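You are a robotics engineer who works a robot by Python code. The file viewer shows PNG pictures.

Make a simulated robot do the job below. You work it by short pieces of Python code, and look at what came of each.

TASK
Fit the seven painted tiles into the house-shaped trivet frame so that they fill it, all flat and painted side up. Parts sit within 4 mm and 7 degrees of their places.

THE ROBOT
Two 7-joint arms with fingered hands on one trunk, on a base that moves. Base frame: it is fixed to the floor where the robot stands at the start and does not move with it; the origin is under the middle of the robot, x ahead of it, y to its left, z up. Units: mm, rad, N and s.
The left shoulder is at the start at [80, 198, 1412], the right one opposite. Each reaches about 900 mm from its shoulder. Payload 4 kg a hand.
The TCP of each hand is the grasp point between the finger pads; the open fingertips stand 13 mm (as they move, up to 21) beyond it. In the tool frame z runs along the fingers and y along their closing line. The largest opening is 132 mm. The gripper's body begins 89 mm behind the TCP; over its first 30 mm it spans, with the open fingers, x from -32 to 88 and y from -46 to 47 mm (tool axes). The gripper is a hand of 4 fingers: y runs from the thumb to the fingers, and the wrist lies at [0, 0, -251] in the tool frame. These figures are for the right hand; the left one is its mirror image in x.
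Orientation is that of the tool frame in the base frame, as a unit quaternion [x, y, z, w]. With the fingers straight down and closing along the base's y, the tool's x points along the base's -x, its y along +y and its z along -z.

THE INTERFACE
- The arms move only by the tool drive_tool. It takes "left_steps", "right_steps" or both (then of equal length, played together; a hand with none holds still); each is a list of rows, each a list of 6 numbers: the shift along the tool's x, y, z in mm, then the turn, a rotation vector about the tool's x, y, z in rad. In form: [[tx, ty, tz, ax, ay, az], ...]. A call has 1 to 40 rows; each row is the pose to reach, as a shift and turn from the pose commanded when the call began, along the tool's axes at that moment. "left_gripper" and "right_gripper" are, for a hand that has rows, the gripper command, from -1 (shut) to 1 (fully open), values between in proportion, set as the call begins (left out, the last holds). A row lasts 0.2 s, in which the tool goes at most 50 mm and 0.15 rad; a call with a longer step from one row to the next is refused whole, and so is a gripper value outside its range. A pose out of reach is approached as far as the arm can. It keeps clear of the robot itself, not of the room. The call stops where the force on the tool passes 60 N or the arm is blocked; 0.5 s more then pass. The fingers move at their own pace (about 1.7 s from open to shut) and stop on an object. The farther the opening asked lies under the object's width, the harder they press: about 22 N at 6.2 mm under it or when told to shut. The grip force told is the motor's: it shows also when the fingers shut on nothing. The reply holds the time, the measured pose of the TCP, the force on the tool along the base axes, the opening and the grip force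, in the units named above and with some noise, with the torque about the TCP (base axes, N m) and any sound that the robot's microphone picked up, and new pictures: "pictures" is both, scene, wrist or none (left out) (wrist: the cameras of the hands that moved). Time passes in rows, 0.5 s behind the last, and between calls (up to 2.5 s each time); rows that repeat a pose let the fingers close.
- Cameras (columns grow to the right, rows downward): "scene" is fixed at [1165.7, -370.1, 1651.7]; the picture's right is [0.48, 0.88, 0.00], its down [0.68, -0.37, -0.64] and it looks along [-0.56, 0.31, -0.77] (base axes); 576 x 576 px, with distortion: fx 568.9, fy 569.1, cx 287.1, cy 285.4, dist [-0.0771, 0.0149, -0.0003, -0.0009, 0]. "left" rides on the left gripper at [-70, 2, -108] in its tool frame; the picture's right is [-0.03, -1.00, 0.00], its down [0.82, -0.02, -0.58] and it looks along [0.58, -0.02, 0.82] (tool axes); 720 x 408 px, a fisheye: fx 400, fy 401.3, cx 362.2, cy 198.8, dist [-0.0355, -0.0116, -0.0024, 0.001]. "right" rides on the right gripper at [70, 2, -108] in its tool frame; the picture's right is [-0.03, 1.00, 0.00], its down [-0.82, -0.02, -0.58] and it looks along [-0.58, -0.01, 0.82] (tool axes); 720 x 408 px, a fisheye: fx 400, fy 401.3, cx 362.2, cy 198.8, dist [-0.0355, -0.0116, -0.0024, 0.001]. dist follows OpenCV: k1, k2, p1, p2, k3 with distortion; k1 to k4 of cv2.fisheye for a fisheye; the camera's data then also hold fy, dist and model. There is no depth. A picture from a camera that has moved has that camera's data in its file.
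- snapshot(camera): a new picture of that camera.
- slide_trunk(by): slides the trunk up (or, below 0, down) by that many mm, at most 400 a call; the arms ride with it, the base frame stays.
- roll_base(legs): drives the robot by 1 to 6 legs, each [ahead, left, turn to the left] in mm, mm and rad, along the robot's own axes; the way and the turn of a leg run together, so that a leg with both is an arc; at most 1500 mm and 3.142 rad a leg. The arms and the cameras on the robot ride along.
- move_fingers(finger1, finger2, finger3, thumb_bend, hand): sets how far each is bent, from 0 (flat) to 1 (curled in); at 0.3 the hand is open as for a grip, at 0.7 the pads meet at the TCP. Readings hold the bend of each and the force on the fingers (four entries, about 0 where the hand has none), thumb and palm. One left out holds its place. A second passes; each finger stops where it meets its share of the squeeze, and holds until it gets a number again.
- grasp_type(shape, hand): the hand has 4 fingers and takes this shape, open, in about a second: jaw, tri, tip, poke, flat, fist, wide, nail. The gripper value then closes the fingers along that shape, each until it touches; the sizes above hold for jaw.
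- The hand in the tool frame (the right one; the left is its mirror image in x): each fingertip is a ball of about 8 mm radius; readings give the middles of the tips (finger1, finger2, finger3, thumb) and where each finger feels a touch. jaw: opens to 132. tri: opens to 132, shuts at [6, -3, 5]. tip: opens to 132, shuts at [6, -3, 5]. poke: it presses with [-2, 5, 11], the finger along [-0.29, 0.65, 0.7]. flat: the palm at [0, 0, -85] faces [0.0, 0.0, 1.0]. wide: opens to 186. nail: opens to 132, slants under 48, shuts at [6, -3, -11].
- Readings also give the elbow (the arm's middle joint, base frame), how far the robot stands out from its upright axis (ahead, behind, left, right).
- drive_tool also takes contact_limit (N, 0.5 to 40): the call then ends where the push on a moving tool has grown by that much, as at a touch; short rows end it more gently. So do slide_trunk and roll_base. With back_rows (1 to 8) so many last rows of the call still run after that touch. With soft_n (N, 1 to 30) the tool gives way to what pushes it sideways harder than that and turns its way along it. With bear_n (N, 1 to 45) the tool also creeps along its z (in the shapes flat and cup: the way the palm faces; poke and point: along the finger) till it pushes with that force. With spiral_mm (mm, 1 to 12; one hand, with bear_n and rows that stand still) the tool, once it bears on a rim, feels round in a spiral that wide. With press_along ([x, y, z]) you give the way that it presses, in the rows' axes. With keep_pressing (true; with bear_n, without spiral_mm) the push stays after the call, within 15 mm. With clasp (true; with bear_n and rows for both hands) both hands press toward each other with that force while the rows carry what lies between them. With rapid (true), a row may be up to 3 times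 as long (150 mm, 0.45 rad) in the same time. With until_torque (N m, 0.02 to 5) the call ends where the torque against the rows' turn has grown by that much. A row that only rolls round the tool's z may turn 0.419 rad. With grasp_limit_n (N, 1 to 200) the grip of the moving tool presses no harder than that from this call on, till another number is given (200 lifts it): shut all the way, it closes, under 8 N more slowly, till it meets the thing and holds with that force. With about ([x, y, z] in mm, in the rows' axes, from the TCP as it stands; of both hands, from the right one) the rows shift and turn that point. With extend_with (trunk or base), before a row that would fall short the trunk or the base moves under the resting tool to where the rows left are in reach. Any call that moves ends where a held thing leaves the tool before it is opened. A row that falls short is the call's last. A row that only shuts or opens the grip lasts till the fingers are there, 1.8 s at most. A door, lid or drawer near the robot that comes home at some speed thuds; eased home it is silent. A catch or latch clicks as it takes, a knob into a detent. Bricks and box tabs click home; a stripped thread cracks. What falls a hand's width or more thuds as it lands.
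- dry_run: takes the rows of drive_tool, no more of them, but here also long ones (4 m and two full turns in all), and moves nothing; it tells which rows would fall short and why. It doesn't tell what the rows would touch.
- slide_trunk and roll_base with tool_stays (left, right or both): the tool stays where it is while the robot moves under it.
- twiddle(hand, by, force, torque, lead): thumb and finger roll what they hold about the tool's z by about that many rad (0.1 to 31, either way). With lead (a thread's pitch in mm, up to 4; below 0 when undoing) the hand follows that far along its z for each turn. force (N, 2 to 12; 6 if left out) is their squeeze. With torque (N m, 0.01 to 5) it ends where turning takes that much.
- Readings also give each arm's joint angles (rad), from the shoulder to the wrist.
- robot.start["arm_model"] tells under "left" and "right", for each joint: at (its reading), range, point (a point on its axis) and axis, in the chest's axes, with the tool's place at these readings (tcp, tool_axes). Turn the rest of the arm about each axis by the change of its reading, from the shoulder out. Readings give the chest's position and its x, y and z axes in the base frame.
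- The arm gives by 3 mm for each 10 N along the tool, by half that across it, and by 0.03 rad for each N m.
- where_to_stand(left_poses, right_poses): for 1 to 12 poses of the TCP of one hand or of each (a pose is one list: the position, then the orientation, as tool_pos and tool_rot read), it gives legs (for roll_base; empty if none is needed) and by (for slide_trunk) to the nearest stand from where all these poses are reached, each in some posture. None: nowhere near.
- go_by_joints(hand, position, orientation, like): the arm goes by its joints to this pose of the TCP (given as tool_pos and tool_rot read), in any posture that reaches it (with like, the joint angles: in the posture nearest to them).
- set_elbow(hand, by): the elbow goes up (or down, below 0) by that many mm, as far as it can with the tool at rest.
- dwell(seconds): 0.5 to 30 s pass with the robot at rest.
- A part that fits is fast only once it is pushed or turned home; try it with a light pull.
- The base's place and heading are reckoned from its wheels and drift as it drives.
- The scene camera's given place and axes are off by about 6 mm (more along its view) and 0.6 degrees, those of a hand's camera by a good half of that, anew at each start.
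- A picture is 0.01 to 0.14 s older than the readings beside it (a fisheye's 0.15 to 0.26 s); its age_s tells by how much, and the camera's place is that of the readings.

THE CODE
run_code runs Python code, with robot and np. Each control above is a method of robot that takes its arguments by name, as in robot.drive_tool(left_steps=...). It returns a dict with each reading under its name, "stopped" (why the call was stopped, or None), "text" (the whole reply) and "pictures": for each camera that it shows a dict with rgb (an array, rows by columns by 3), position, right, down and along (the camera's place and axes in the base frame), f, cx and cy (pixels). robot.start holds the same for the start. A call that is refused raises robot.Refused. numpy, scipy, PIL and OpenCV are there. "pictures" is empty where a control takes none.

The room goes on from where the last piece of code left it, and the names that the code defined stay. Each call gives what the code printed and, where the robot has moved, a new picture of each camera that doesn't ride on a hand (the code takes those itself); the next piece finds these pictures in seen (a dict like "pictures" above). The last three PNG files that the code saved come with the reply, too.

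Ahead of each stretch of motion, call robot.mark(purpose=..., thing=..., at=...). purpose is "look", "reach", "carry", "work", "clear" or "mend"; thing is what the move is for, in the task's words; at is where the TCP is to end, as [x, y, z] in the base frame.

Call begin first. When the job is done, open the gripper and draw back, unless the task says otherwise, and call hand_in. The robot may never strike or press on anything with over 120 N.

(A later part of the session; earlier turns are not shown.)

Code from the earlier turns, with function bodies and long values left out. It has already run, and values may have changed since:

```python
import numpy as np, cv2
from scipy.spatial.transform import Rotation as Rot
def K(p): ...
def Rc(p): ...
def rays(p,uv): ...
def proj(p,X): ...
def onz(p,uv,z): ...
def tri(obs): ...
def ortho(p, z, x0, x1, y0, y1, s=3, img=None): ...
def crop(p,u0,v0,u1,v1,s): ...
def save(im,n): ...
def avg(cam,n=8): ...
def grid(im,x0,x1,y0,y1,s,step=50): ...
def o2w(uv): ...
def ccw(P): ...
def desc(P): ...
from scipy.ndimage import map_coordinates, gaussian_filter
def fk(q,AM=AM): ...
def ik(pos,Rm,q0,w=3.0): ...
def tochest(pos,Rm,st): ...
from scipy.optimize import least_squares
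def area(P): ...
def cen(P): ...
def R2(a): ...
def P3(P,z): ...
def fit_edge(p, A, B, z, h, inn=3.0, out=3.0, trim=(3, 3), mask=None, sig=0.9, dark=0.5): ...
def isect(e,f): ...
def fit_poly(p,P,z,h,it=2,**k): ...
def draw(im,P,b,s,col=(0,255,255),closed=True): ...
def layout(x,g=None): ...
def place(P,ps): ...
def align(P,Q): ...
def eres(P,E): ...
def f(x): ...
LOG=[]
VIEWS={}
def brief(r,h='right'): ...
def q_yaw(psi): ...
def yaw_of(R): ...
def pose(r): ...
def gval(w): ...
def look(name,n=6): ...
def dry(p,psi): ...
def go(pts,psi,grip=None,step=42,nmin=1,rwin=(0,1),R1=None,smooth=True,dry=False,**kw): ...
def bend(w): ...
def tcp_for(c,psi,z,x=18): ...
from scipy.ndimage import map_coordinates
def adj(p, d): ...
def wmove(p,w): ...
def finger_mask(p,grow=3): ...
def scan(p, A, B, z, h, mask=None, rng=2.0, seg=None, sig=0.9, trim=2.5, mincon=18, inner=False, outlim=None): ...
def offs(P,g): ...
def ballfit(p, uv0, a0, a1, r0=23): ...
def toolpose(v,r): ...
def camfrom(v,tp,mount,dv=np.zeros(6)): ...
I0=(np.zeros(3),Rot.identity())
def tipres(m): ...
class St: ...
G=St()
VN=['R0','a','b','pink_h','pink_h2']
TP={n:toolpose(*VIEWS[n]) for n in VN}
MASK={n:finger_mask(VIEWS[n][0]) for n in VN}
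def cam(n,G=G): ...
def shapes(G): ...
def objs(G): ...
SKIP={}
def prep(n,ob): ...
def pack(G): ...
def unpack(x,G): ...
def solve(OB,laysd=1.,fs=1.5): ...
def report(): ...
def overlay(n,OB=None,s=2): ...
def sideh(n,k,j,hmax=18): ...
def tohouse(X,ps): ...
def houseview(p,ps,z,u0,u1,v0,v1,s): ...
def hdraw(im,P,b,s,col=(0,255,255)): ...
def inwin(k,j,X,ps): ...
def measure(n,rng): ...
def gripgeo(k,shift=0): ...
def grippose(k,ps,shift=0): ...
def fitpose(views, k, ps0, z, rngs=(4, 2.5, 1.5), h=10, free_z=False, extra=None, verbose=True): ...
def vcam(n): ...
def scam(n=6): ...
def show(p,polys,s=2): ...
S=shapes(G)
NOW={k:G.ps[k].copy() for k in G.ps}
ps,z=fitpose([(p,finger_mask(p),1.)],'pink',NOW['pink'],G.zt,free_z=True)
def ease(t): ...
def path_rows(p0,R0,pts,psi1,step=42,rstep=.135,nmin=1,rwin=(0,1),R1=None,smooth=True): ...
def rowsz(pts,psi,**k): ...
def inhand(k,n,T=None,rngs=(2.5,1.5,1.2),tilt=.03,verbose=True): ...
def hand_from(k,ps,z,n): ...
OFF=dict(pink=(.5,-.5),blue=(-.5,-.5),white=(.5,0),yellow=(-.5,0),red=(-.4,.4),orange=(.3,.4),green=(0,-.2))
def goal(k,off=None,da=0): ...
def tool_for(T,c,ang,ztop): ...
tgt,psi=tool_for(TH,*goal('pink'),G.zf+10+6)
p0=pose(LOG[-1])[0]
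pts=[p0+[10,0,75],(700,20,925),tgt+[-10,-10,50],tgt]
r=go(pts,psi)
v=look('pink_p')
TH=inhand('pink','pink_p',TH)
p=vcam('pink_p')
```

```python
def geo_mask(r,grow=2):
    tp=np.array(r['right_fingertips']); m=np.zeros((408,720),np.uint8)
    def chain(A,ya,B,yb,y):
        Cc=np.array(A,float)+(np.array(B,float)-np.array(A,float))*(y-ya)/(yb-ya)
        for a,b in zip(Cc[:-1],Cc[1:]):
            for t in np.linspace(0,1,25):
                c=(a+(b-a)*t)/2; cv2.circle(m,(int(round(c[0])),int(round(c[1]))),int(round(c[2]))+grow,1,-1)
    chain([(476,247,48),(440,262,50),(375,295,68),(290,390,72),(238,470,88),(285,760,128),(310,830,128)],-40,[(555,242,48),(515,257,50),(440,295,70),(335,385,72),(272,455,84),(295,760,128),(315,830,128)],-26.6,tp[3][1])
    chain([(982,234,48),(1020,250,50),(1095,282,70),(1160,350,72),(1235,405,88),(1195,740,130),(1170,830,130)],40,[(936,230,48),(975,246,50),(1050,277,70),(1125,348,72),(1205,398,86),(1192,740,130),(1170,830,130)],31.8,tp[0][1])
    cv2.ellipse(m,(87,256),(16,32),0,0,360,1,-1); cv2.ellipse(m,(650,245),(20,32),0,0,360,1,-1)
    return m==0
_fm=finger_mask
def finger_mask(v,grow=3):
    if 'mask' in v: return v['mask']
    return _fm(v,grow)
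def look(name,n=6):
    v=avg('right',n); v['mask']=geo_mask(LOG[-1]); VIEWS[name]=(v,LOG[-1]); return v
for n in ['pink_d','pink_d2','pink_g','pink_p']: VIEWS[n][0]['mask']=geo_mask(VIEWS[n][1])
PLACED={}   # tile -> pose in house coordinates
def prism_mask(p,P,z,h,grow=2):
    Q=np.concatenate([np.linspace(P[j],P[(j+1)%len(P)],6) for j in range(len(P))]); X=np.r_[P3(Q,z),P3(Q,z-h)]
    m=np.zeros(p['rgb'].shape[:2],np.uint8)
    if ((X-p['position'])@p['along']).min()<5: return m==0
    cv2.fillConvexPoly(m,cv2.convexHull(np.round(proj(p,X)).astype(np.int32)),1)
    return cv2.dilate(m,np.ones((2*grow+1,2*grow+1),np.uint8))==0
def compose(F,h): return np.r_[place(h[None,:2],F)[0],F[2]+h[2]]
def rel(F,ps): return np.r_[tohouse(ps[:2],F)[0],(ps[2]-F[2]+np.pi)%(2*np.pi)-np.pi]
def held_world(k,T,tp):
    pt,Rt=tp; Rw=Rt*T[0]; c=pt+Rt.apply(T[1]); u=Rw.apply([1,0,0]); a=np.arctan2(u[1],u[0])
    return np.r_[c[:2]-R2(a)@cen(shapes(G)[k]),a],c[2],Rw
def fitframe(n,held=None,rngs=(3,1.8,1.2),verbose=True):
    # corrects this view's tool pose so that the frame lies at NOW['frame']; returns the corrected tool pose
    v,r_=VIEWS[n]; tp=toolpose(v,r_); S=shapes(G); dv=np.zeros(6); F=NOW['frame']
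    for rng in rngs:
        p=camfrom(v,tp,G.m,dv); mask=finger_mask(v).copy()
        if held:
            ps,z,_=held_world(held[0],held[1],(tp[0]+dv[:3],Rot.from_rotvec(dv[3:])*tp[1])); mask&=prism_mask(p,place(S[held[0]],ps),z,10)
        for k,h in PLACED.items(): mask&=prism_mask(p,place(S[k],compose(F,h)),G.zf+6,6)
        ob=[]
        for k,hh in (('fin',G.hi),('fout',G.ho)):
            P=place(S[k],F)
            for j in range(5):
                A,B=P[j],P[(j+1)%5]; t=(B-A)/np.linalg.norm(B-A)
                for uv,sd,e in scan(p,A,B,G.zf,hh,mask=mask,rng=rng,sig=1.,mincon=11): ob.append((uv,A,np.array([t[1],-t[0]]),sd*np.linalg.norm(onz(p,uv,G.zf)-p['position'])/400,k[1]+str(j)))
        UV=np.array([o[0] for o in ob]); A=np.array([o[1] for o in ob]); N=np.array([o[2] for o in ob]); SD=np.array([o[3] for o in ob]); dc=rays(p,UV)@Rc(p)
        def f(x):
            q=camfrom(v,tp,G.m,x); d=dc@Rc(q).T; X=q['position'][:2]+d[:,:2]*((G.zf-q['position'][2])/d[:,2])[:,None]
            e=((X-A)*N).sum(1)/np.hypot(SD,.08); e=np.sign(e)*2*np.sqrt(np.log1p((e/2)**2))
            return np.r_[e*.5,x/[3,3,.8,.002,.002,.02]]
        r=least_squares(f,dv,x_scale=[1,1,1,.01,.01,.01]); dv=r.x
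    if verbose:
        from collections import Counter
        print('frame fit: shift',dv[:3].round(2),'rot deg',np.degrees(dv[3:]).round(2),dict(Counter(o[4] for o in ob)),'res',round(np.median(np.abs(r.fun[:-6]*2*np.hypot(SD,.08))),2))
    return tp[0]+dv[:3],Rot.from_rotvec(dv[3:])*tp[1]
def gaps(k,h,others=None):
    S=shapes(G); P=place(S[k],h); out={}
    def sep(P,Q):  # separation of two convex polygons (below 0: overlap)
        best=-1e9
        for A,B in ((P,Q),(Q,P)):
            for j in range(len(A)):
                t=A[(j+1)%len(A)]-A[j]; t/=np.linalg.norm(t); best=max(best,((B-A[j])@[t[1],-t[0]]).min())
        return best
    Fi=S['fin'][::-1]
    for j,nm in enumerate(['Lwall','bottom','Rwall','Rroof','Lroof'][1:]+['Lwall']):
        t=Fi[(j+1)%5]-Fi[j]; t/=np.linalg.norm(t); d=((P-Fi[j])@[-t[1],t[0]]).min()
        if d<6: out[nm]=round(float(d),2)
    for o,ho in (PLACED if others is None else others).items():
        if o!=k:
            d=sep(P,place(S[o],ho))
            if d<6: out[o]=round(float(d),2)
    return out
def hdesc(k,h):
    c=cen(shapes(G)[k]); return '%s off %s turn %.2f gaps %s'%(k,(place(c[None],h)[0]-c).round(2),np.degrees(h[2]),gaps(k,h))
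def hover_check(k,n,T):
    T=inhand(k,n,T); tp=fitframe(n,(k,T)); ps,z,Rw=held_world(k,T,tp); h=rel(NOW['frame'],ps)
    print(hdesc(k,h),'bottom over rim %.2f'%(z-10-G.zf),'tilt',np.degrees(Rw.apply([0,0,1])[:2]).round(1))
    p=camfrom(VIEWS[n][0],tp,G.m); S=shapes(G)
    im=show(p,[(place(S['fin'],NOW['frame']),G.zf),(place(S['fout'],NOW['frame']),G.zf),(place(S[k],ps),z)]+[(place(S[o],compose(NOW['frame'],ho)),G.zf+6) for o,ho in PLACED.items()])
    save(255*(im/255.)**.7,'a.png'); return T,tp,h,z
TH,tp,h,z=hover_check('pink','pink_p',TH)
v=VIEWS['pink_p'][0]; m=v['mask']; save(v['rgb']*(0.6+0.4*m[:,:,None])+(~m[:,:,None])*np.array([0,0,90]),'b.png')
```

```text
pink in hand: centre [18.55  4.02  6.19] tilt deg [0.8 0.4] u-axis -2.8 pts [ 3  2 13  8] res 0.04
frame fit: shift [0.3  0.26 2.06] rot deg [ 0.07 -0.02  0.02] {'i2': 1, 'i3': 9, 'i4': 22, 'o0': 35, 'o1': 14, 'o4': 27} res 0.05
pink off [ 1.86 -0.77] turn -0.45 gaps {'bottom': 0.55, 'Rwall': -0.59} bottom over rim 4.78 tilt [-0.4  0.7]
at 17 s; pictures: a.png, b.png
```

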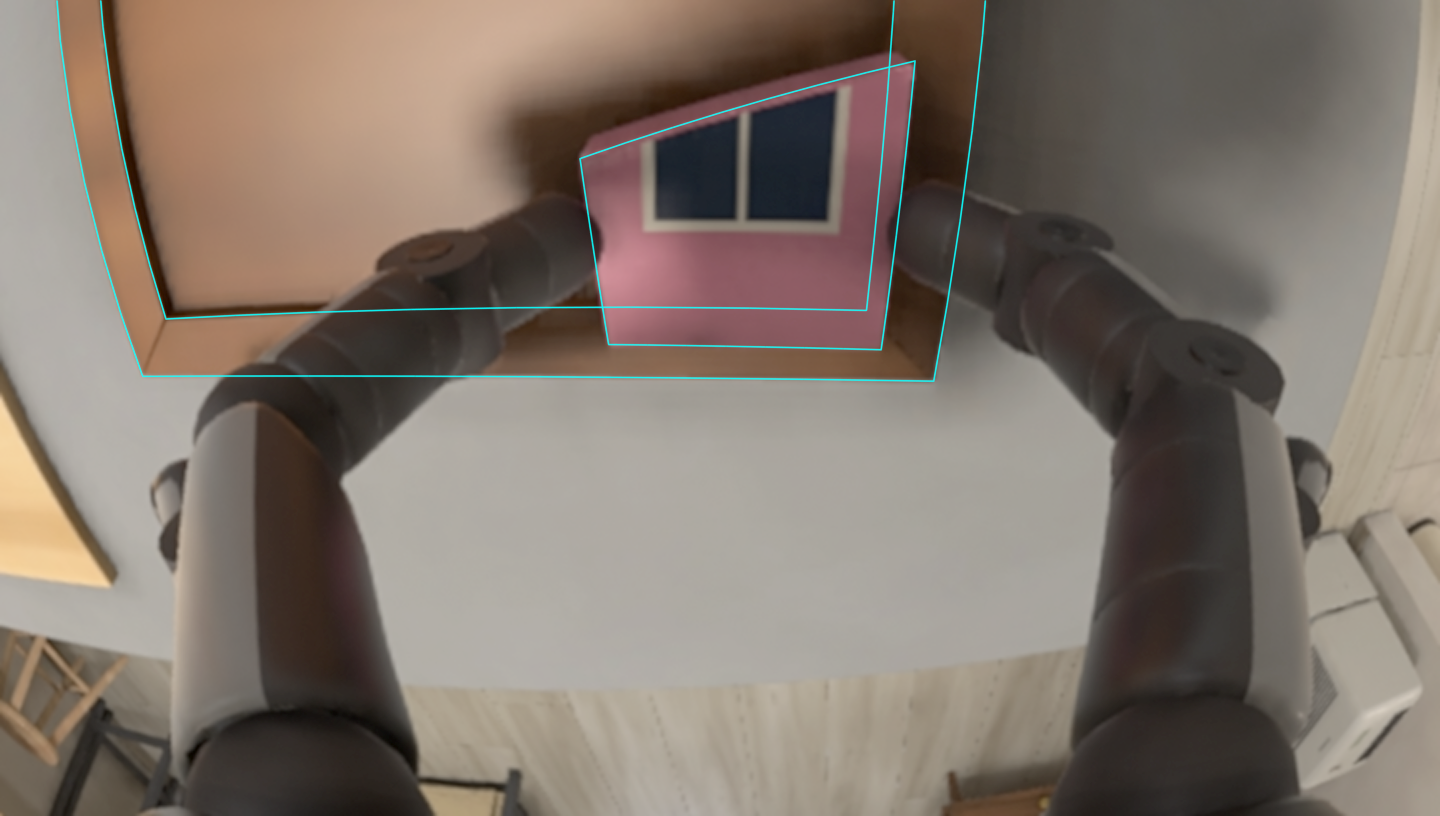

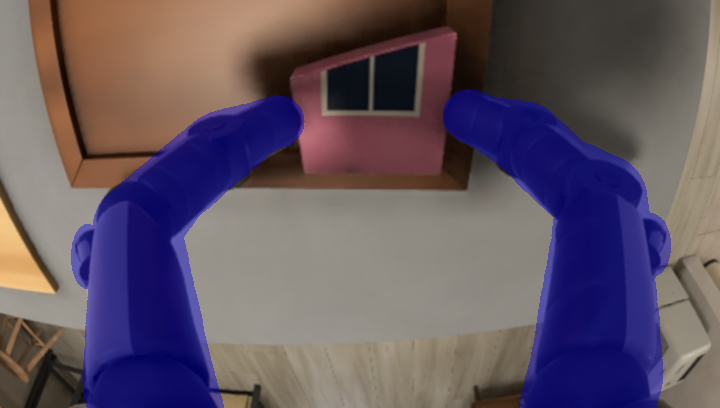

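```python
def touch(r): return [l for l in r['text'].split('\n') if l.startswith('right_touch') or 'sound' in l or 'heard' in l]
print(touch(LOG[-1]))
def relmove(steps,**kw):
    # steps: list of (world shift, yaw change in rad) from the pose commanded now
    p0,R0_=pose(LOG[-1]); rows=[[float(v) for v in np.r_[R0_.inv().apply(d),R0_.inv().apply([0,0,a])]] for d,a in steps]
    r=robot.drive_tool(right_steps=rows,**kw); brief(r); print(touch(r)); return r
def correction(k,T,tp,h,off=None,da=0):
    c,a=goal(k,off,da); F=NOW['frame']; ps=compose(F,h); cc=cen(place(shapes(G)[k],ps)); dpsi=a-ps[2]
    new=c-R2(dpsi)@(cc-tp[0][:2]); return new-tp[0][:2],dpsi
d,da=correction('pink',TH,tp,h); dz=-(z-10-G.zf)-1.6; print(d,np.degrees(da),dz)
robot.mark(purpose='carry',thing='pink tile',at=(pose(LOG[-1])[0]+np.r_[d,dz]).round().tolist())
r=relmove([(np.r_[d,dz*.25],da),(np.r_[d,dz*.65],da),(np.r_[d,dz*.95],da),(np.r_[d,dz],da)],contact_limit=2.5)
v=look('pink_q'); TH,tp,h,z=hover_check('pink','pink_q',TH)
```

```text
['right_touch: [[19.1, 26.0, 6.0], -, -, [19.1, -22.5, 6.4]]']
[-0.47467676 -1.1373037 ] 0.45089788071066184 -6.379923888375947
t 18.1 stop stopped in row 4 (right hand): the force on the tool changed by as much as was asked; the commanded pose now lies on the row's line, as far along as the tool got pos [816.4, 211.1, 872.9] rot [0.078, 0.997, -0.002, -0.001] F [-0.2, -0.8, 0.3] w 44.4 gf 3.4
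   tips [[17.6, 31.8, 6.0], [-17.5, 107.1, -16.2], [-18.9, -105.2, -14.3], [18.5, -26.7, 5.4]] bend [0.55, 0.0, 0.0, 0.43] ff [3.6, 0.0, 0.0, 0.0, 4.0, 0.0] q [0.024, 0.759, 0.138, 0.679, 2.52, 1.922, 1.609]
['right_touch: [[17.9, 27.0, 6.9], -, -, [19.3, -22.0, 6.6]]']
pink in hand: centre [18.6   4.19  6.41] tilt deg [2.1 0.1] u-axis -2.85 pts [ 3  3 13  9] res 0.03
frame fit: shift [ 1.05 -0.27  0.8 ] rot deg [ 0.18  0.03 -0.04] {'i2': 2, 'i3': 9, 'i4': 22, 'o0': 36, 'o1': 14, 'o4': 28} res 0.06
pink off [ 1.12 -0.11] turn -0.42 gaps {'bottom': 1.22, 'Rwall': 0.16} bottom over rim -0.50 tilt [-1.9  0.4]
at 18 s; pictures: scene, a.png
```

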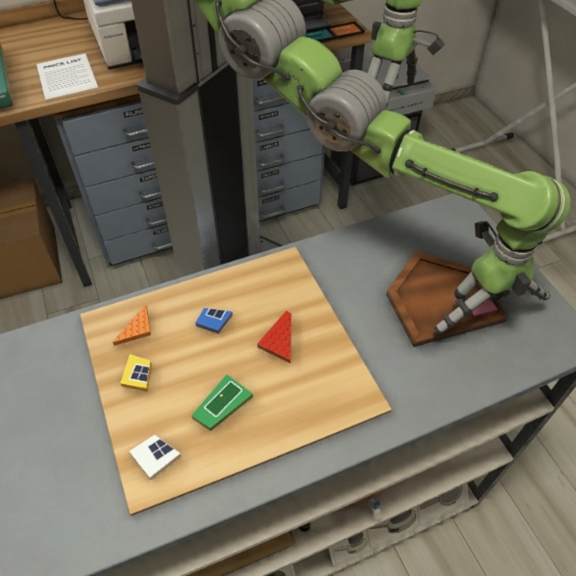

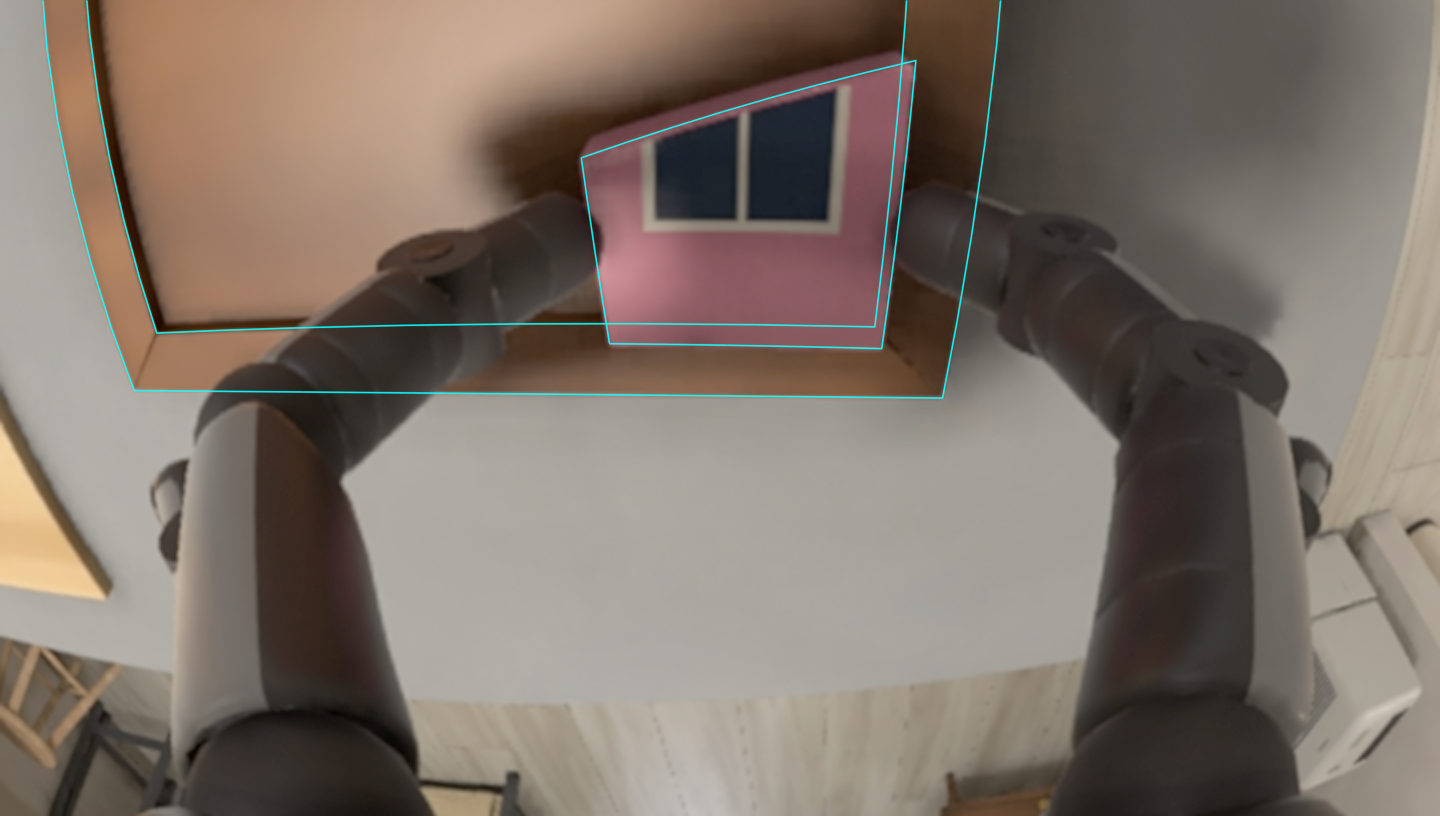

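```python
d,da=correction('pink',TH,tp,h,off=(.1,-.3)); dz=-1.9; print(d,np.degrees(da),dz)
r=relmove([(np.r_[d,0],da),(np.r_[d,dz*.6],da),(np.r_[d,dz],da),(np.r_[d,dz],da)],contact_limit=2.5)
v=look('pink_r'); TH,tp,h,z=hover_check('pink','pink_r',TH)
```

```text
[ 0.03944536 -0.91183666] 0.4167813495272793 -1.9
t 19.3 stop stopped in row 4 (right hand): the force on the tool changed by as much as was asked; the commanded pose now lies on the row's line, as far along as the tool got pos [816.3, 211.2, 872.9] rot [0.074, 0.997, -0.002, -0.003] F [0.0, 0.3, 0.7] w 44.4 gf 3.6
   tips [[17.6, 31.8, 6.0], [-17.5, 107.1, -16.2], [-18.9, -105.2, -14.3], [18.5, -26.7, 5.4]] bend [0.55, 0.0, 0.0, 0.43] ff [4.1, 0.1, 0.0, 0.0, 3.8, 0.0] q [0.024, 0.759, 0.138, 0.677, 2.522, 1.922, 1.6]
['right_touch: [[17.9, 27.1, 7.9], -, -, [19.2, -22.4, 5.1]]']
pink in hand: centre [18.53  4.01  6.07] tilt deg [ 0.8 -0.4] u-axis -2.97 pts [ 4  3 13  8] res 0.04
frame fit: shift [1.25 0.17 0.94] rot deg [ 0.12 -0.07  0.01] {'i2': 1, 'i3': 10, 'i4': 22, 'o0': 36, 'o1': 14, 'o4': 27} res 0.06
pink off [ 0.96 -0.01] turn -0.01 gaps {'bottom': 1.48, 'Rwall': 0.52} bottom over rim -0.10 tilt [-0.5 -0.2]
at 19 s; pictures: scene, a.png
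```

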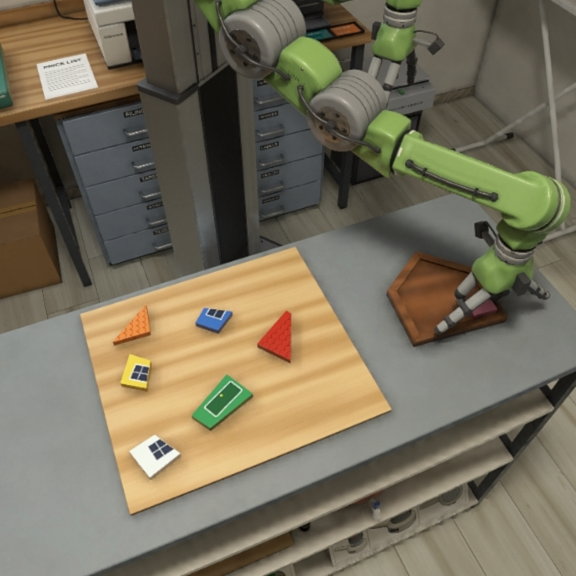

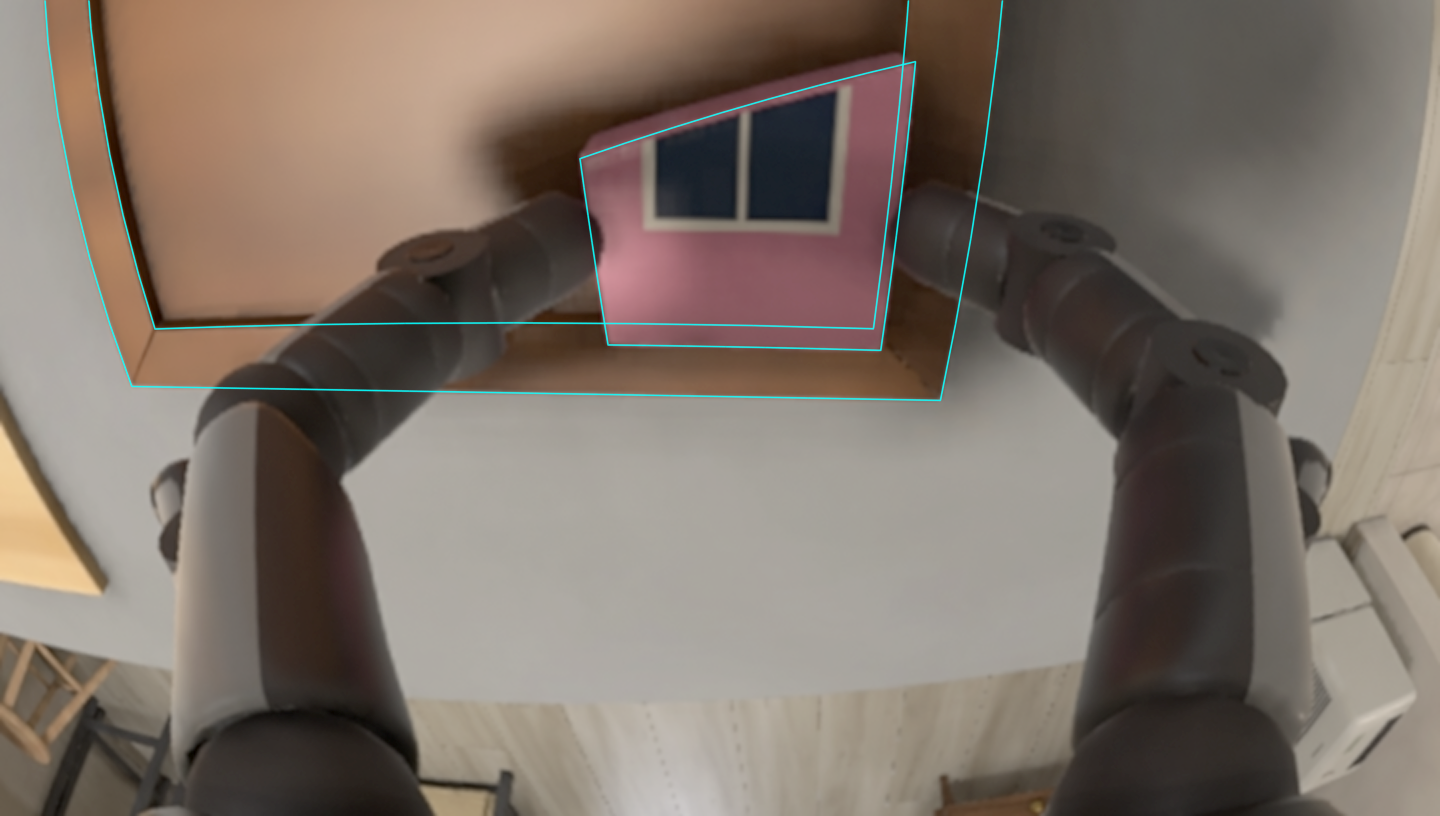

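```python
robot.mark(purpose='clear',thing='pink tile',at=pose(LOG[-1])[0].round().tolist())
r=robot.move_fingers(hand='right',finger1=bend(62),thumb_bend=bend(62)); brief(r); print(touch(r))
v=look('pink_s')
def placed_check(k,n,h0,ztop=6):
    PLACED[k]=h0; tp=fitframe(n); p=camfrom(VIEWS[n][0],tp,G.m); S=shapes(G); F=NOW['frame']
    ps,z=fitpose([(p,finger_mask(p),1.)],k,compose(F,h0),G.zf+ztop,free_z=True,h=6); print('top over rim %.2f'%(z-G.zf))
    T=inhand(k,n,(tp[1].inv()*Rot.from_euler('z',ps[2]),tp[1].inv().apply(np.r_[cen(place(S[k],ps)),z]-tp[0])),tilt=.1); ps2,z2,Rw=held_world(k,T,tp)
    print('  free fit:',hdesc(k,rel(F,ps2)),'top %.2f'%(z2-G.zf),'tilt',np.degrees(Rw.apply([0,0,1])[:2]).round(1))
    ps,z=fitpose([(p,finger_mask(p),1.)],k,ps,G.zf+ztop,h=6,verbose=False); PLACED[k]=rel(F,ps); print(hdesc(k,PLACED[k]))
    im=show(p,[(place(S['fin'],F),G.zf),(place(S['fout'],F),G.zf)]+[(place(S[o],compose(F,ho)),G.zf+6) for o,ho in PLACED.items()])
    save(255*(im/255.)**.7,'a.png'); return tp
tp=placed_check('pink','pink_s',h)
```

```text
t 20.6 stop None pos [816.4, 211.4, 872.8] rot [0.074, 0.997, -0.002, -0.003] F [-0.3, 0.7, 0.4] w 56.8 gf 0.0
   tips [[18.4, 40.0, 5.7], [-17.5, 107.1, -16.2], [-18.9, -105.2, -14.3], [18.2, -32.3, 3.3]] bend [0.51, 0.0, 0.0, 0.44] ff [0.1, 0.0, 0.0, 0.0, 0.0, 0.1] q [0.024, 0.759, 0.138, 0.677, 2.52, 1.922, 1.602]
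[]
frame fit: shift [1.27 0.15 0.88] rot deg [ 0.08 -0.08  0.01] {'i2': 1, 'i3': 11, 'i4': 22, 'o0': 36, 'o1': 16, 'o4': 27} res 0.07
pink centre [800.18 217.28] ang 78.91 z 865.33 pts [ 3  9 13 14] res 0.04
top over rim 7.72
pink in hand: centre [18.45  3.6   8.11] tilt deg [ 0.3 -0.7] u-axis -2.55 pts [ 3  9 13 14] res 0.03
  free fit: pink off [ 0.74 -0.14] turn 0.39 gaps {'bottom': 1.18, 'Rwall': 0.6} top 7.70 tilt [-0.1 -0.5]
pink off [ 1.17 -1.13] turn 0.27 gaps {'bottom': 0.24, 'Rwall': 0.21}
at 21 s; pictures: scene, a.png
```

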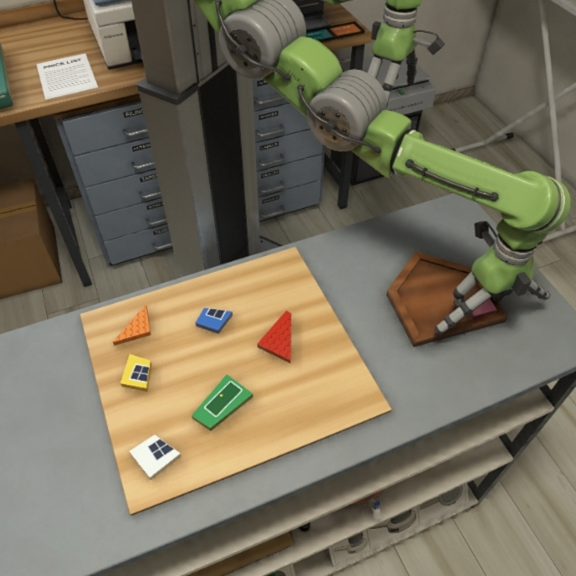

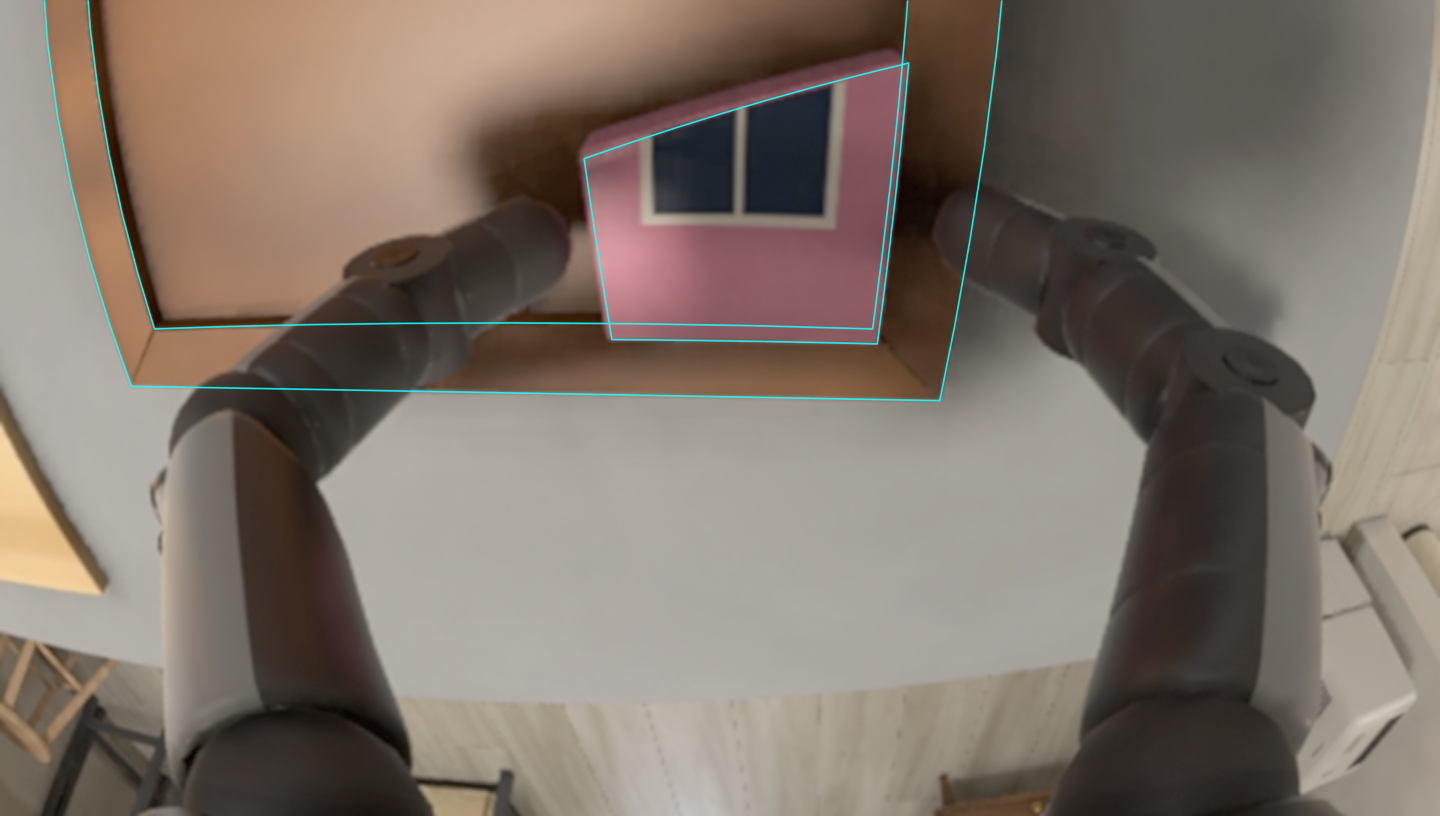

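```python
def sideprof(p,A,B,z,mask,hmax=18,lo=.15,hi=.85):
    hs=np.arange(-5,hmax,.1); Sg=A+(B-A)*np.linspace(lo,hi,40)[:,None]
    X=np.array([np.c_[Sg,np.full(len(Sg),z-a)] for a in hs]); U=proj(p,X.reshape(-1,3)).reshape(len(hs),-1,2)
    ok=(U.min((0,2))>1)&(U[:,:,0].max(0)<718)&(U[:,:,1].max(0)<406); U=U[:,ok]
    ok=mask[U[:,:,1].astype(int),U[:,:,0].astype(int)].all(0); U=U[:,ok]
    I=np.stack([map_coordinates(p['rgb'][:,:,c],[U[:,:,1].ravel(),U[:,:,0].ravel()],order=1) for c in range(3)],1).reshape(len(hs),-1,3).mean(1)
    g=np.linalg.norm(np.gradient(I,axis=0),axis=1); g=gaussian_filter(g,2); pk=[i for i in range(1,len(g)-1) if g[i]>g[i-1] and g[i]>=g[i+1] and g[i]>.15*g.max()]
    return int(ok.sum()),[(round(hs[i],1),round(float(g[i]),1)) for i in pk]
p=vcam('pink_g'); m=finger_mask(p)
for k,j in [('red',1),('blue',3)]:
    ps,_=fitpose([(p,m,1.)],k,NOW[k],G.zt,verbose=False); P=place(S[k],ps); print(k,sideprof(p,P[j],P[(j+1)%len(P)],G.zt,m))
p=vcam('pink_d'); m=finger_mask(p)
for k,j in [('red',1),('red',0),('green',3)]:
    ps,_=fitpose([(p,m,1.)],k,NOW[k],G.zt,verbose=False); P=place(S[k],ps); print(k,sideprof(p,P[j],P[(j+1)%len(P)],G.zt,m))
p=camfrom(VIEWS['pink_s'][0],tp,G.m); m=finger_mask(p); P=place(S['fin'],NOW['frame'])
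for j in (3,4): print('fin',j,sideprof(p,P[j],P[(j+1)%5],G.zf,m,9,0.05,.95))
save(np.vstack([crop(VIEWS['pink_g'][0],160,260,360,390,8),crop(VIEWS['pink_s'][0],10,80,210,210,8)]),'a.png')
```

```text
red (32, [(np.float64(-0.1), 6.3), (np.float64(10.9), 6.6)])
blue (40, [(np.float64(-1.5), 4.0), (np.float64(0.1), 5.6), (np.float64(11.2), 3.8), (np.float64(14.6), 6.4)])
red (4, [(np.float64(-0.2), 4.1), (np.float64(8.7), 0.7), (np.float64(11.0), 3.6), (np.float64(13.7), 2.4)])
red (40, [(np.float64(-0.0), 3.7), (np.float64(8.9), 0.6), (np.float64(11.6), 2.8), (np.float64(16.1), 3.3)])
green (40, [(np.float64(-4.5), 5.3), (np.float64(-2.5), 4.3), (np.float64(-0.0), 4.9), (np.float64(11.1), 7.4)])
fin 3 (24, [(np.float64(-0.2), 2.0), (np.float64(4.1), 1.9), (np.float64(7.2), 0.4)])
fin 4 (31, [(np.float64(-0.1), 8.7), (np.float64(4.3), 4.3)])
at 21 s; pictures: none, as the robot has not moved
```

```python
G.ht=11.; HT=11.; TOP=7.
for n in ['pink_d','pink_g','pink_r','pink_s']:
    VN.append(n); G.dv[n]=np.zeros(6); TP[n]=toolpose(*VIEWS[n]); MASK[n]=finger_mask(VIEWS[n][0]).copy(); SKIP[n]=['pink']
for n in ['pink_r','pink_s']:
    MASK[n][:180,280:465]=False; G.dv[n][:3]=[1.2,.1,.9]
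for rng in (2.5,1.6):
    OB={n:measure(n,rng) for n in ['S0']+VN}; solve(OB)
report(); S=shapes(G)
for k in G.ps:
    if k!='pink': NOW[k]=G.ps[k].copy()
def fitpose_(*a,**k):
    k.setdefault('h',HT); return fitpose(*a,**k)
def hover_check(k,n,T):
    T=inhand(k,n,T); tp=fitframe(n,(k,T)); ps,z,Rw=held_world(k,T,tp); h=rel(NOW['frame'],ps)
    print(hdesc(k,h),'bottom over rim %.2f'%(z-HT-G.zf),'tilt',np.degrees(Rw.apply([0,0,1])[:2]).round(1),'rim in tool z %.2f'%(tp[0][2]-G.zf))
    p=camfrom(VIEWS[n][0],tp,G.m); S=shapes(G)
    im=show(p,[(place(S['fin'],NOW['frame']),G.zf),(place(S['fout'],NOW['frame']),G.zf),(place(S[k],ps),z)]+[(place(S[o],compose(NOW['frame'],ho)),G.zf+TOP) for o,ho in PLACED.items()])
    save(255*(im/255.)**.7,'a.png'); return T,tp,h,z
def placed_check(k,n,h0):
    PLACED[k]=h0; tp=fitframe(n); p=camfrom(VIEWS[n][0],tp,G.m); S=shapes(G); F=NOW['frame']
    ps,z=fitpose([(p,finger_mask(p),1.)],k,compose(F,h0),G.zf+TOP,free_z=True,h=HT,verbose=False)
    T=inhand(k,n,(tp[1].inv()*Rot.from_euler('z',ps[2]),tp[1].inv().apply(np.r_[cen(place(S[k],ps)),z]-tp[0])),tilt=.1); ps2,z2,Rw=held_world(k,T,tp)
    print('  free fit:',hdesc(k,rel(F,ps2)),'top %.2f'%(z2-G.zf),'tilt',np.degrees(Rw.apply([0,0,1])[:2]).round(1))
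    ps,z=fitpose([(p,finger_mask(p),1.)],k,ps,G.zf+TOP,h=HT,verbose=False); PLACED[k]=rel(F,ps); print(hdesc(k,PLACED[k]))
    im=show(p,[(place(S['fin'],F),G.zf),(place(S['fout'],F),G.zf)]+[(place(S[o],compose(F,ho)),G.zf+TOP) for o,ho in PLACED.items()])
    save(255*(im/255.)**.7,'a.png'); return tp
tp=placed_check('pink','pink_s',PLACED['pink'])
sc=scam(); fitpose_([(sc,None,.7)],'blue',NOW['blue'],G.zt); print(cen(place(S['blue'],NOW['blue'])))
c,psi,w=grippose('blue',NOW['blue']); tgt=tcp_for(c,psi,G.zt+5+24); p0=pose(LOG[-1])[0]
pts=[p0+[0,0,75],(740,0,925),tgt+[20,20,40],tgt]; print(tgt,psi,rowsz(pts,psi,rwin=(.08,1))); go(pts,psi,rwin=(.08,1),dry=True)
```

```text
{'S0': (149, 0.22), 'R0': (69, 0.16), 'a': (164, 0.21), 'b': (168, 0.13), 'pink_h': (173, 0.13), 'pink_h2': (131, 0.1), 'pink_d': (70, 0.11), 'pink_g': (84, 0.06), 'pink_r': (105, 0.07), 'pink_s': (105, 0.07)}
{'S0': (148, 0.21), 'R0': (67, 0.14), 'a': (164, 0.2), 'b': (170, 0.13), 'pink_h': (174, 0.12), 'pink_h2': (129, 0.1), 'pink_d': (70, 0.09), 'pink_g': (87, 0.06), 'pink_r': (105, 0.07), 'pink_s': (108, 0.07)}
lay [ 74.75  94.45  59.78  81.31  94.49 -30.15 -17.68  27.82  19.84  35.99
  47.92  31.86  50.33  11.76   0.51   0.65]
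gi,go,zt,zf [8.0000e-01 1.6120e+01 8.5896e+02 8.5737e+02] [0.33 0.33 0.29 0.26]
m [-3.3411e+00 -1.8492e+00  9.5850e-01 -5.0000e-03  4.2000e-03  1.8000e-03] [0.1238 0.1374 0.1582 0.0007 0.0007 0.0008]
sc [-1.2762e+00 -4.0522e+00 -9.8251e+00 -1.1500e-02 -2.5000e-03 -1.1000e-02] od [-2.7663  2.1708  0.006 ]
frame [809.646  160.9813   1.3721] {'pink_g': [0.797, 0.373, -0.322, -0.001, 0.0, -0.001], 'pink_r': [0.315, -0.043, 0.551, 0.001, -0.002, 0.0], 'pink_s': [0.31, -0.079, 0.52, 0.001, -0.002, 0.0]}
frame fit: shift [ 0.3  -0.09  0.53] rot deg [ 0.06 -0.11  0.02] {'i2': 2, 'i3': 11, 'i4': 22, 'o0': 36, 'o1': 16, 'o4': 27} res 0.06
pink in hand: centre [18.47  3.6   8.25] tilt deg [ 0.7 -0.6] u-axis -2.61 pts [ 3  9 13 14] res 0.03
  free fit: pink off [ 0.79 -0.18] turn 0.32 gaps {'bottom': 1.14, 'Rwall': 0.55} top 7.43 tilt [-0.6 -0.4]
pink off [ 0.87 -0.52] turn 0.20 gaps {'bottom': 0.86, 'Rwall': 0.51}
blue centre [ 601.43 -211.35] ang 40.62 z 858.96 pts [2 3 3 0] res 0.09
[ 601.59845827 -211.5656866 ]
[ 611.75255049 -227.14172779  887.95527806] -52.97703252435872 [[815.0, 207.0, 888.0], [806.0, 184.0, 907.0], [792.0, 148.0, 918.0], [776.0, 110.0, 923.0], [760.0, 72.0, 925.0], [744.0, 34.0, 926.0], [727.0, -4.0, 926.0], [710.0, -41.0, 925.0], [692.0, -78.0, 922.0], [674.0, -115.0, 919.0], [656.0, -152.0, 915.0], [637.0, -188.0, 908.0], [623.0, -212.0, 900.0], [615.0, -224.0, 893.0], [612.0, -227.0, 889.0], [612.0, -227.0, 888.0]]
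16 every row is in reach
at 21 s; pictures: scene, a.png
```

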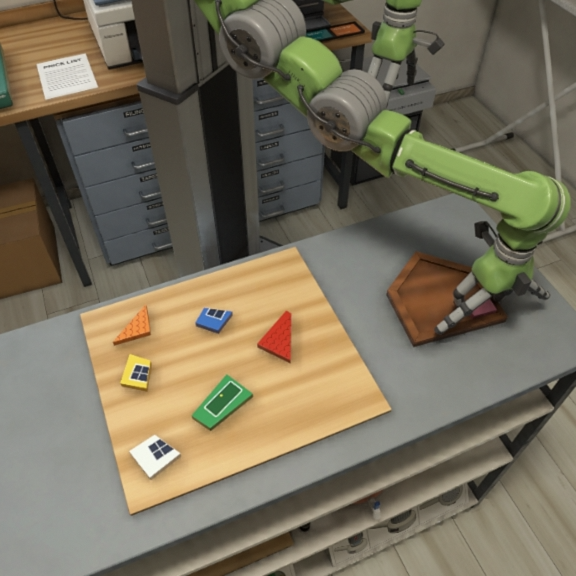

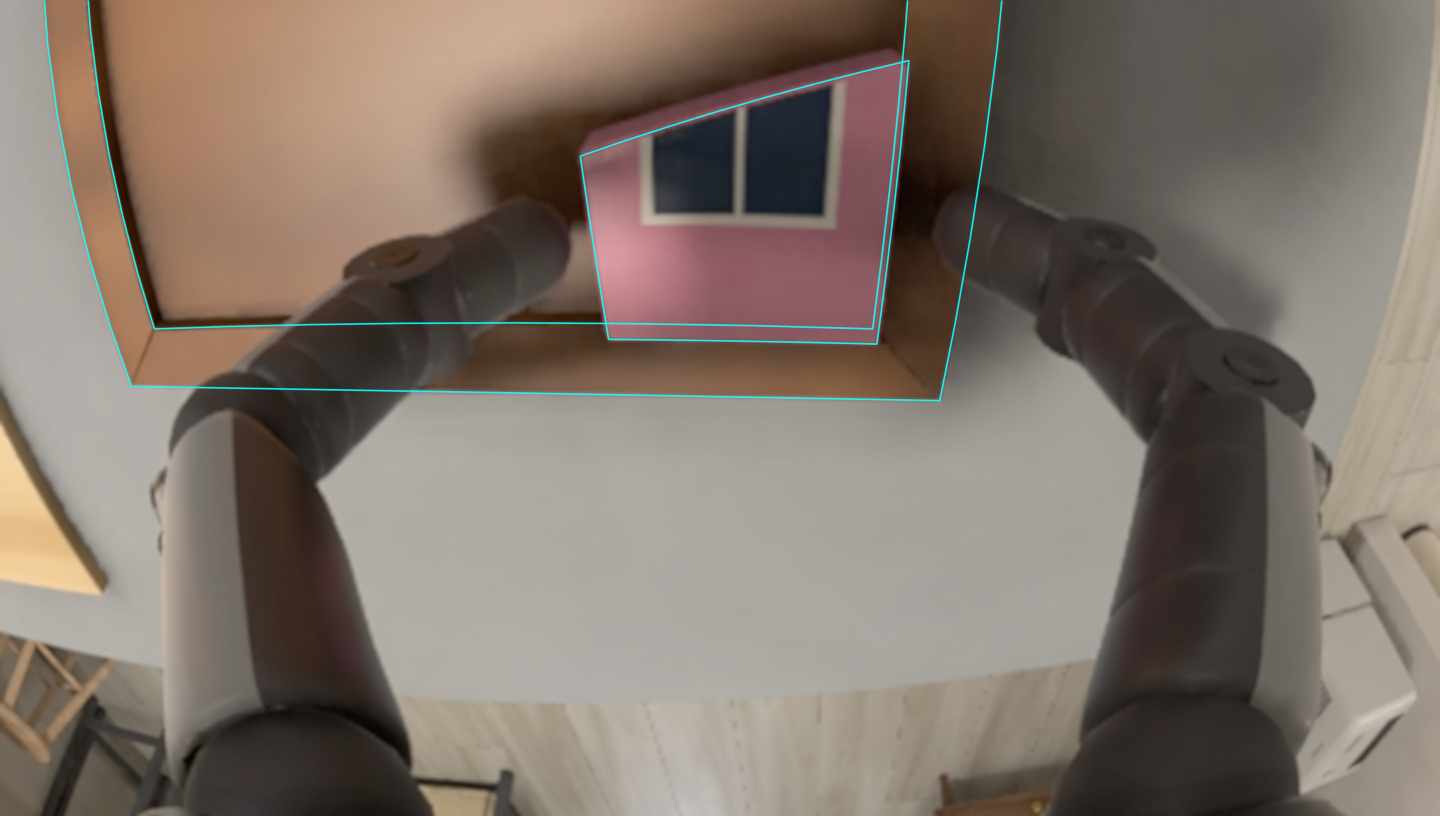

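```python
def go(pts,psi,step=44,nmin=1,rwin=(0,1),lift=0,dry=False,**kw):
    p0,R0_=pose(LOG[-1]); up=np.array([0,0,lift]); rows=path_rows(p0+up,R0_,pts,psi,step=step,nmin=nmin,rwin=rwin)
    if lift:
        u=np.r_[R0_.inv().apply(up),0,0,0]; rows=[[float(a) for a in u]]+[[float(a) for a in np.array(x)+u] for x in rows]
    t=robot.dry_run(right_steps=rows)['text'].split('\n')[0]
    if dry: print(len(rows),t,(p0+R0_.apply(np.array(rows)[:,:3])).round(0).tolist()); return
    if not t.startswith('every row is in reach'): raise RuntimeError(t)
    r=robot.drive_tool(right_steps=rows,**kw); brief(r); return r
def pick_check(k,n,shift=0):
    p=vcam(n); m=finger_mask(p); print('expected',cen(place(S[k],NOW[k])).round(2))
    ps,z=fitpose_([(p,m,1.)],k,NOW[k],G.zt,free_z=True); c,psi,w=grippose(k,ps,shift); pt,Rt=toolpose(*VIEWS[n])
    tgt=tcp_for(c,psi,z+5); print('to go',(tgt-pt).round(2),'yaw',round(psi-yaw_of(Rt),2),'w',round(w,1))
    save(show(p,[(place(S[k],ps),z)]),'a.png'); return ps,z,tgt-pt,np.radians((psi-yaw_of(Rt)+180)%360-180),w
robot.mark(purpose='reach',thing='blue tile',at=tgt.round().tolist())
r=go([p0+[0,0,55],(740,0,920),tgt+[20,20,40],tgt],psi,lift=12,rwin=(.04,1))
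v=look('blue_h'); ps,z,d,da,w=pick_check('blue','blue_h')
```

```text
t 24.6 stop None pos [613.4, -229.1, 887.1] rot [0.444, 0.896, 0.002, 0.0] F [-0.3, -0.1, -0.3] w 57.0 gf 0.0
   tips [[18.4, 40.0, 5.7], [-17.5, 107.1, -16.2], [-18.9, -105.2, -14.3], [18.2, -32.3, 3.3]] bend [0.51, 0.0, 0.0, 0.44] ff [0.0, 0.1, 0.1, 0.1, 0.0, 0.0] q [1.026, -0.356, 0.77, 1.525, 2.145, 2.522, 0.995]
expected [ 601.6  -211.57]
blue centre [ 601.79 -210.33] ang 40.85 z 859.67 pts [ 9 12 13  3] res 0.05
to go [ -1.28   2.31 -22.53] yaw -0.33 w 46.1
at 25 s; pictures: scene, a.png
```

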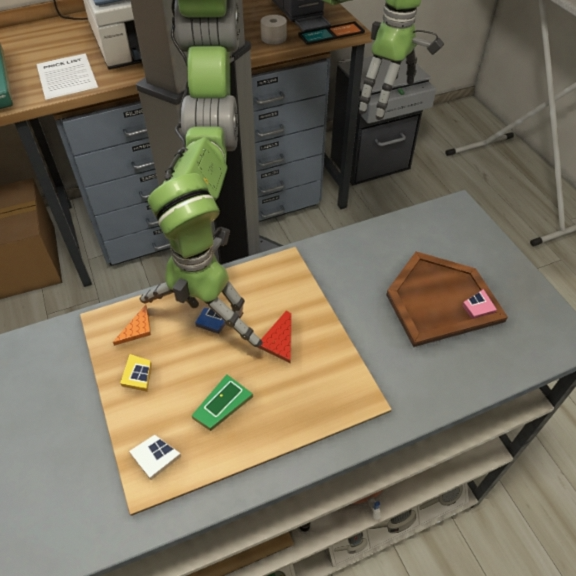

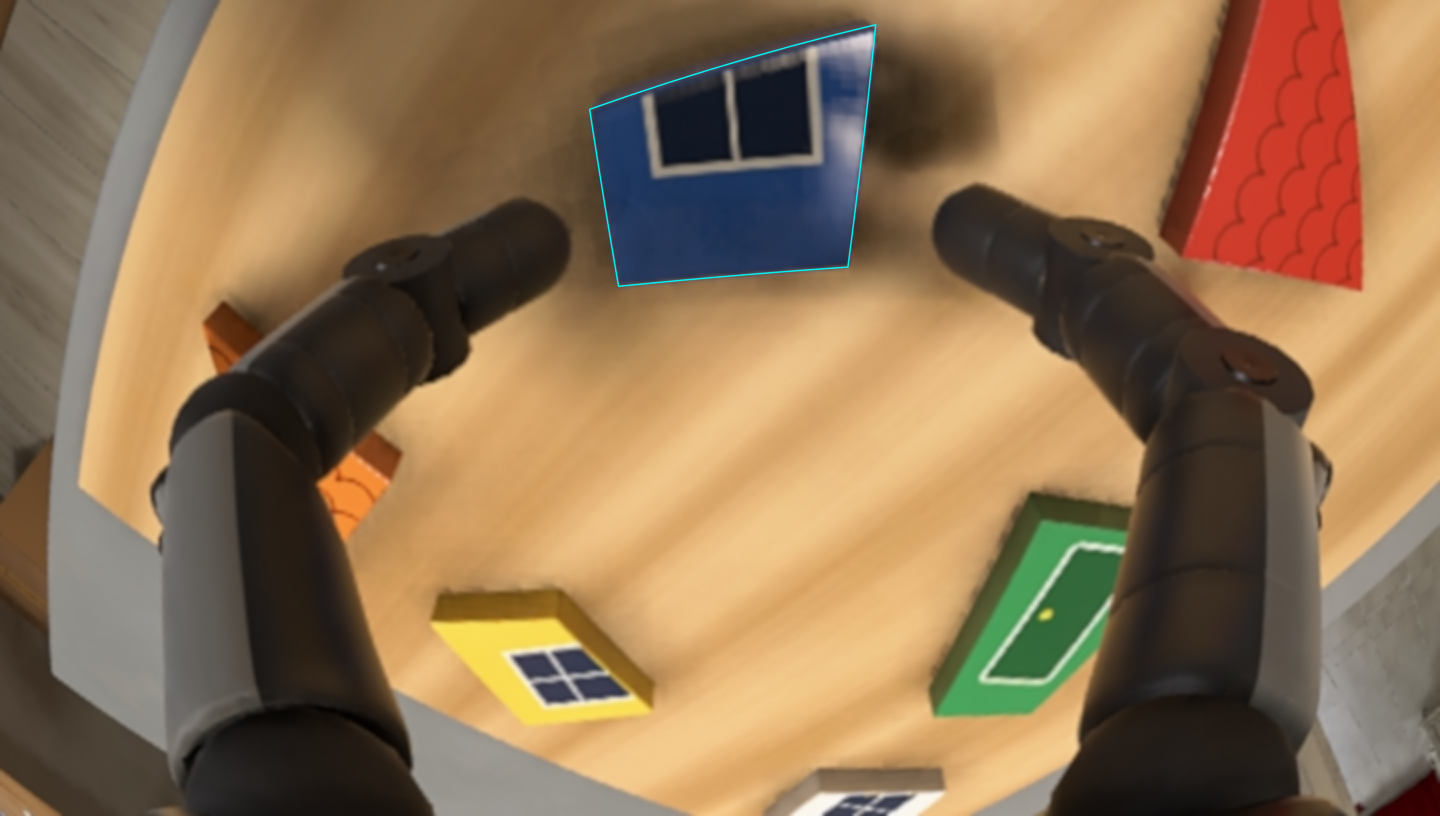

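```python
def tips_seen(n):
    v,r_=VIEWS[n]; ct=camfrom(v,I0,G.m); out=[]
    for i,a in ((0,(150,290)),(3,(-110,30))):
        X=np.array([18,r_['right_fingertips'][i][1],5.]); c,ang,sd=ballfit(v,proj(ct,X)[0],*a,r0=24); d=rays(ct,c)[0]
        out.append(np.r_[ct['position']+d*(18-ct['position'][0])/d[0],sd])
    return np.array(out)
print(tips_seen('blue_h').round(2),tips_seen('pink_d').round(2))
def n1(y): return 0.7-(y-8)/165
def nt(y): return 0.7-(-y+6.7-8)/165
def descend(k,d,da,yc):
    p0,R0_=pose(LOG[-1]); d=d-R0_.apply([0,yc,0]); dl=np.r_[d[:2],0]; dv=np.r_[0,0,d[2]]
    robot.mark(purpose='reach',thing=k+' tile',at=(p0+d).round().tolist())
    return relmove([(dl*.7+dv*.3,da*.7),(dl+dv*.72,da),(dl+dv*.97,da),(dl+dv,da)])
def pinch(k,w,yc,under=3.5):
    r=robot.move_fingers(hand='right',finger1=n1(yc+w/2+8-under),thumb_bend=nt(yc-w/2-8+under)); brief(r); print(touch(r)); return r
yc=3.6
r=descend('blue',d,da,yc)
v=look('blue_d'); ps,z,d2,da2,w=pick_check('blue','blue_d'); d2=d2-pose(LOG[-1])[1].apply([0,yc,0]); print(d2)
if np.abs(d2[:2]).max()<2.5 and abs(d2[2])<1.6:
    pinch('blue',w,yc); v=look('blue_g'); TH=inhand('blue','blue_g',hand_from('blue',ps,z,'blue_d')); p=vcam('blue_g'); ps,z,_=held_world('blue',TH,toolpose(*VIEWS['blue_g'])); save(show(p,[(place(S['blue'],ps),z)]),'a.png')
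```

```text
[[ 18.    39.88   6.11   0.32]
 [ 18.   -32.39   3.98   0.35]] [[ 18.    40.38   6.24   0.82]
 [ 18.   -40.82   5.81   1.32]]
t 25.7 stop None pos [608.9, -229.3, 864.0] rot [0.449, 0.893, 0.002, -0.001] F [0.4, 0.3, 0.1] w 57.0 gf 0.0
   tips [[18.4, 40.0, 5.7], [-17.5, 107.1, -16.2], [-18.9, -105.2, -14.3], [18.2, -32.3, 3.3]] bend [0.51, 0.0, 0.0, 0.44] ff [0.1, 0.0, 0.1, 0.1, 0.0, 0.0] q [1.031, -0.337, 0.681, 1.546, 2.218, 2.424, 1.072]
[]
expected [ 601.6  -211.57]
blue centre [ 600.42 -211.56] ang 40.75 z 859.86 pts [ 9 12 13  3] res 0.05
to go [1.98 1.51 0.52] yaw 0.14 w 46.1
[-0.90836378 -0.63280815  0.50850931]
t 27.0 stop None pos [608.9, -229.3, 864.1] rot [0.449, 0.893, 0.002, -0.001] F [0.8, -0.5, 0.2] w 43.9 gf 2.8
   tips [[18.6, 32.1, 5.7], [-17.5, 107.1, -16.2], [-18.9, -105.2, -14.3], [17.8, -28.1, 1.7]] bend [0.55, 0.0, 0.0, 0.55] ff [2.9, 0.0, 0.0, 0.1, 2.7, 0.0] q [1.031, -0.337, 0.681, 1.546, 2.218, 2.424, 1.072]
['right_touch: [[18.8, 26.1, 5.7], -, -, [18.7, -21.0, 4.8]]']
blue in hand: centre [17.69  3.74  4.19] tilt deg [-1.1 -0.3] u-axis 4.22 pts [ 4 12  7  3] res 0.03
at 27 s; pictures: scene, a.png
```

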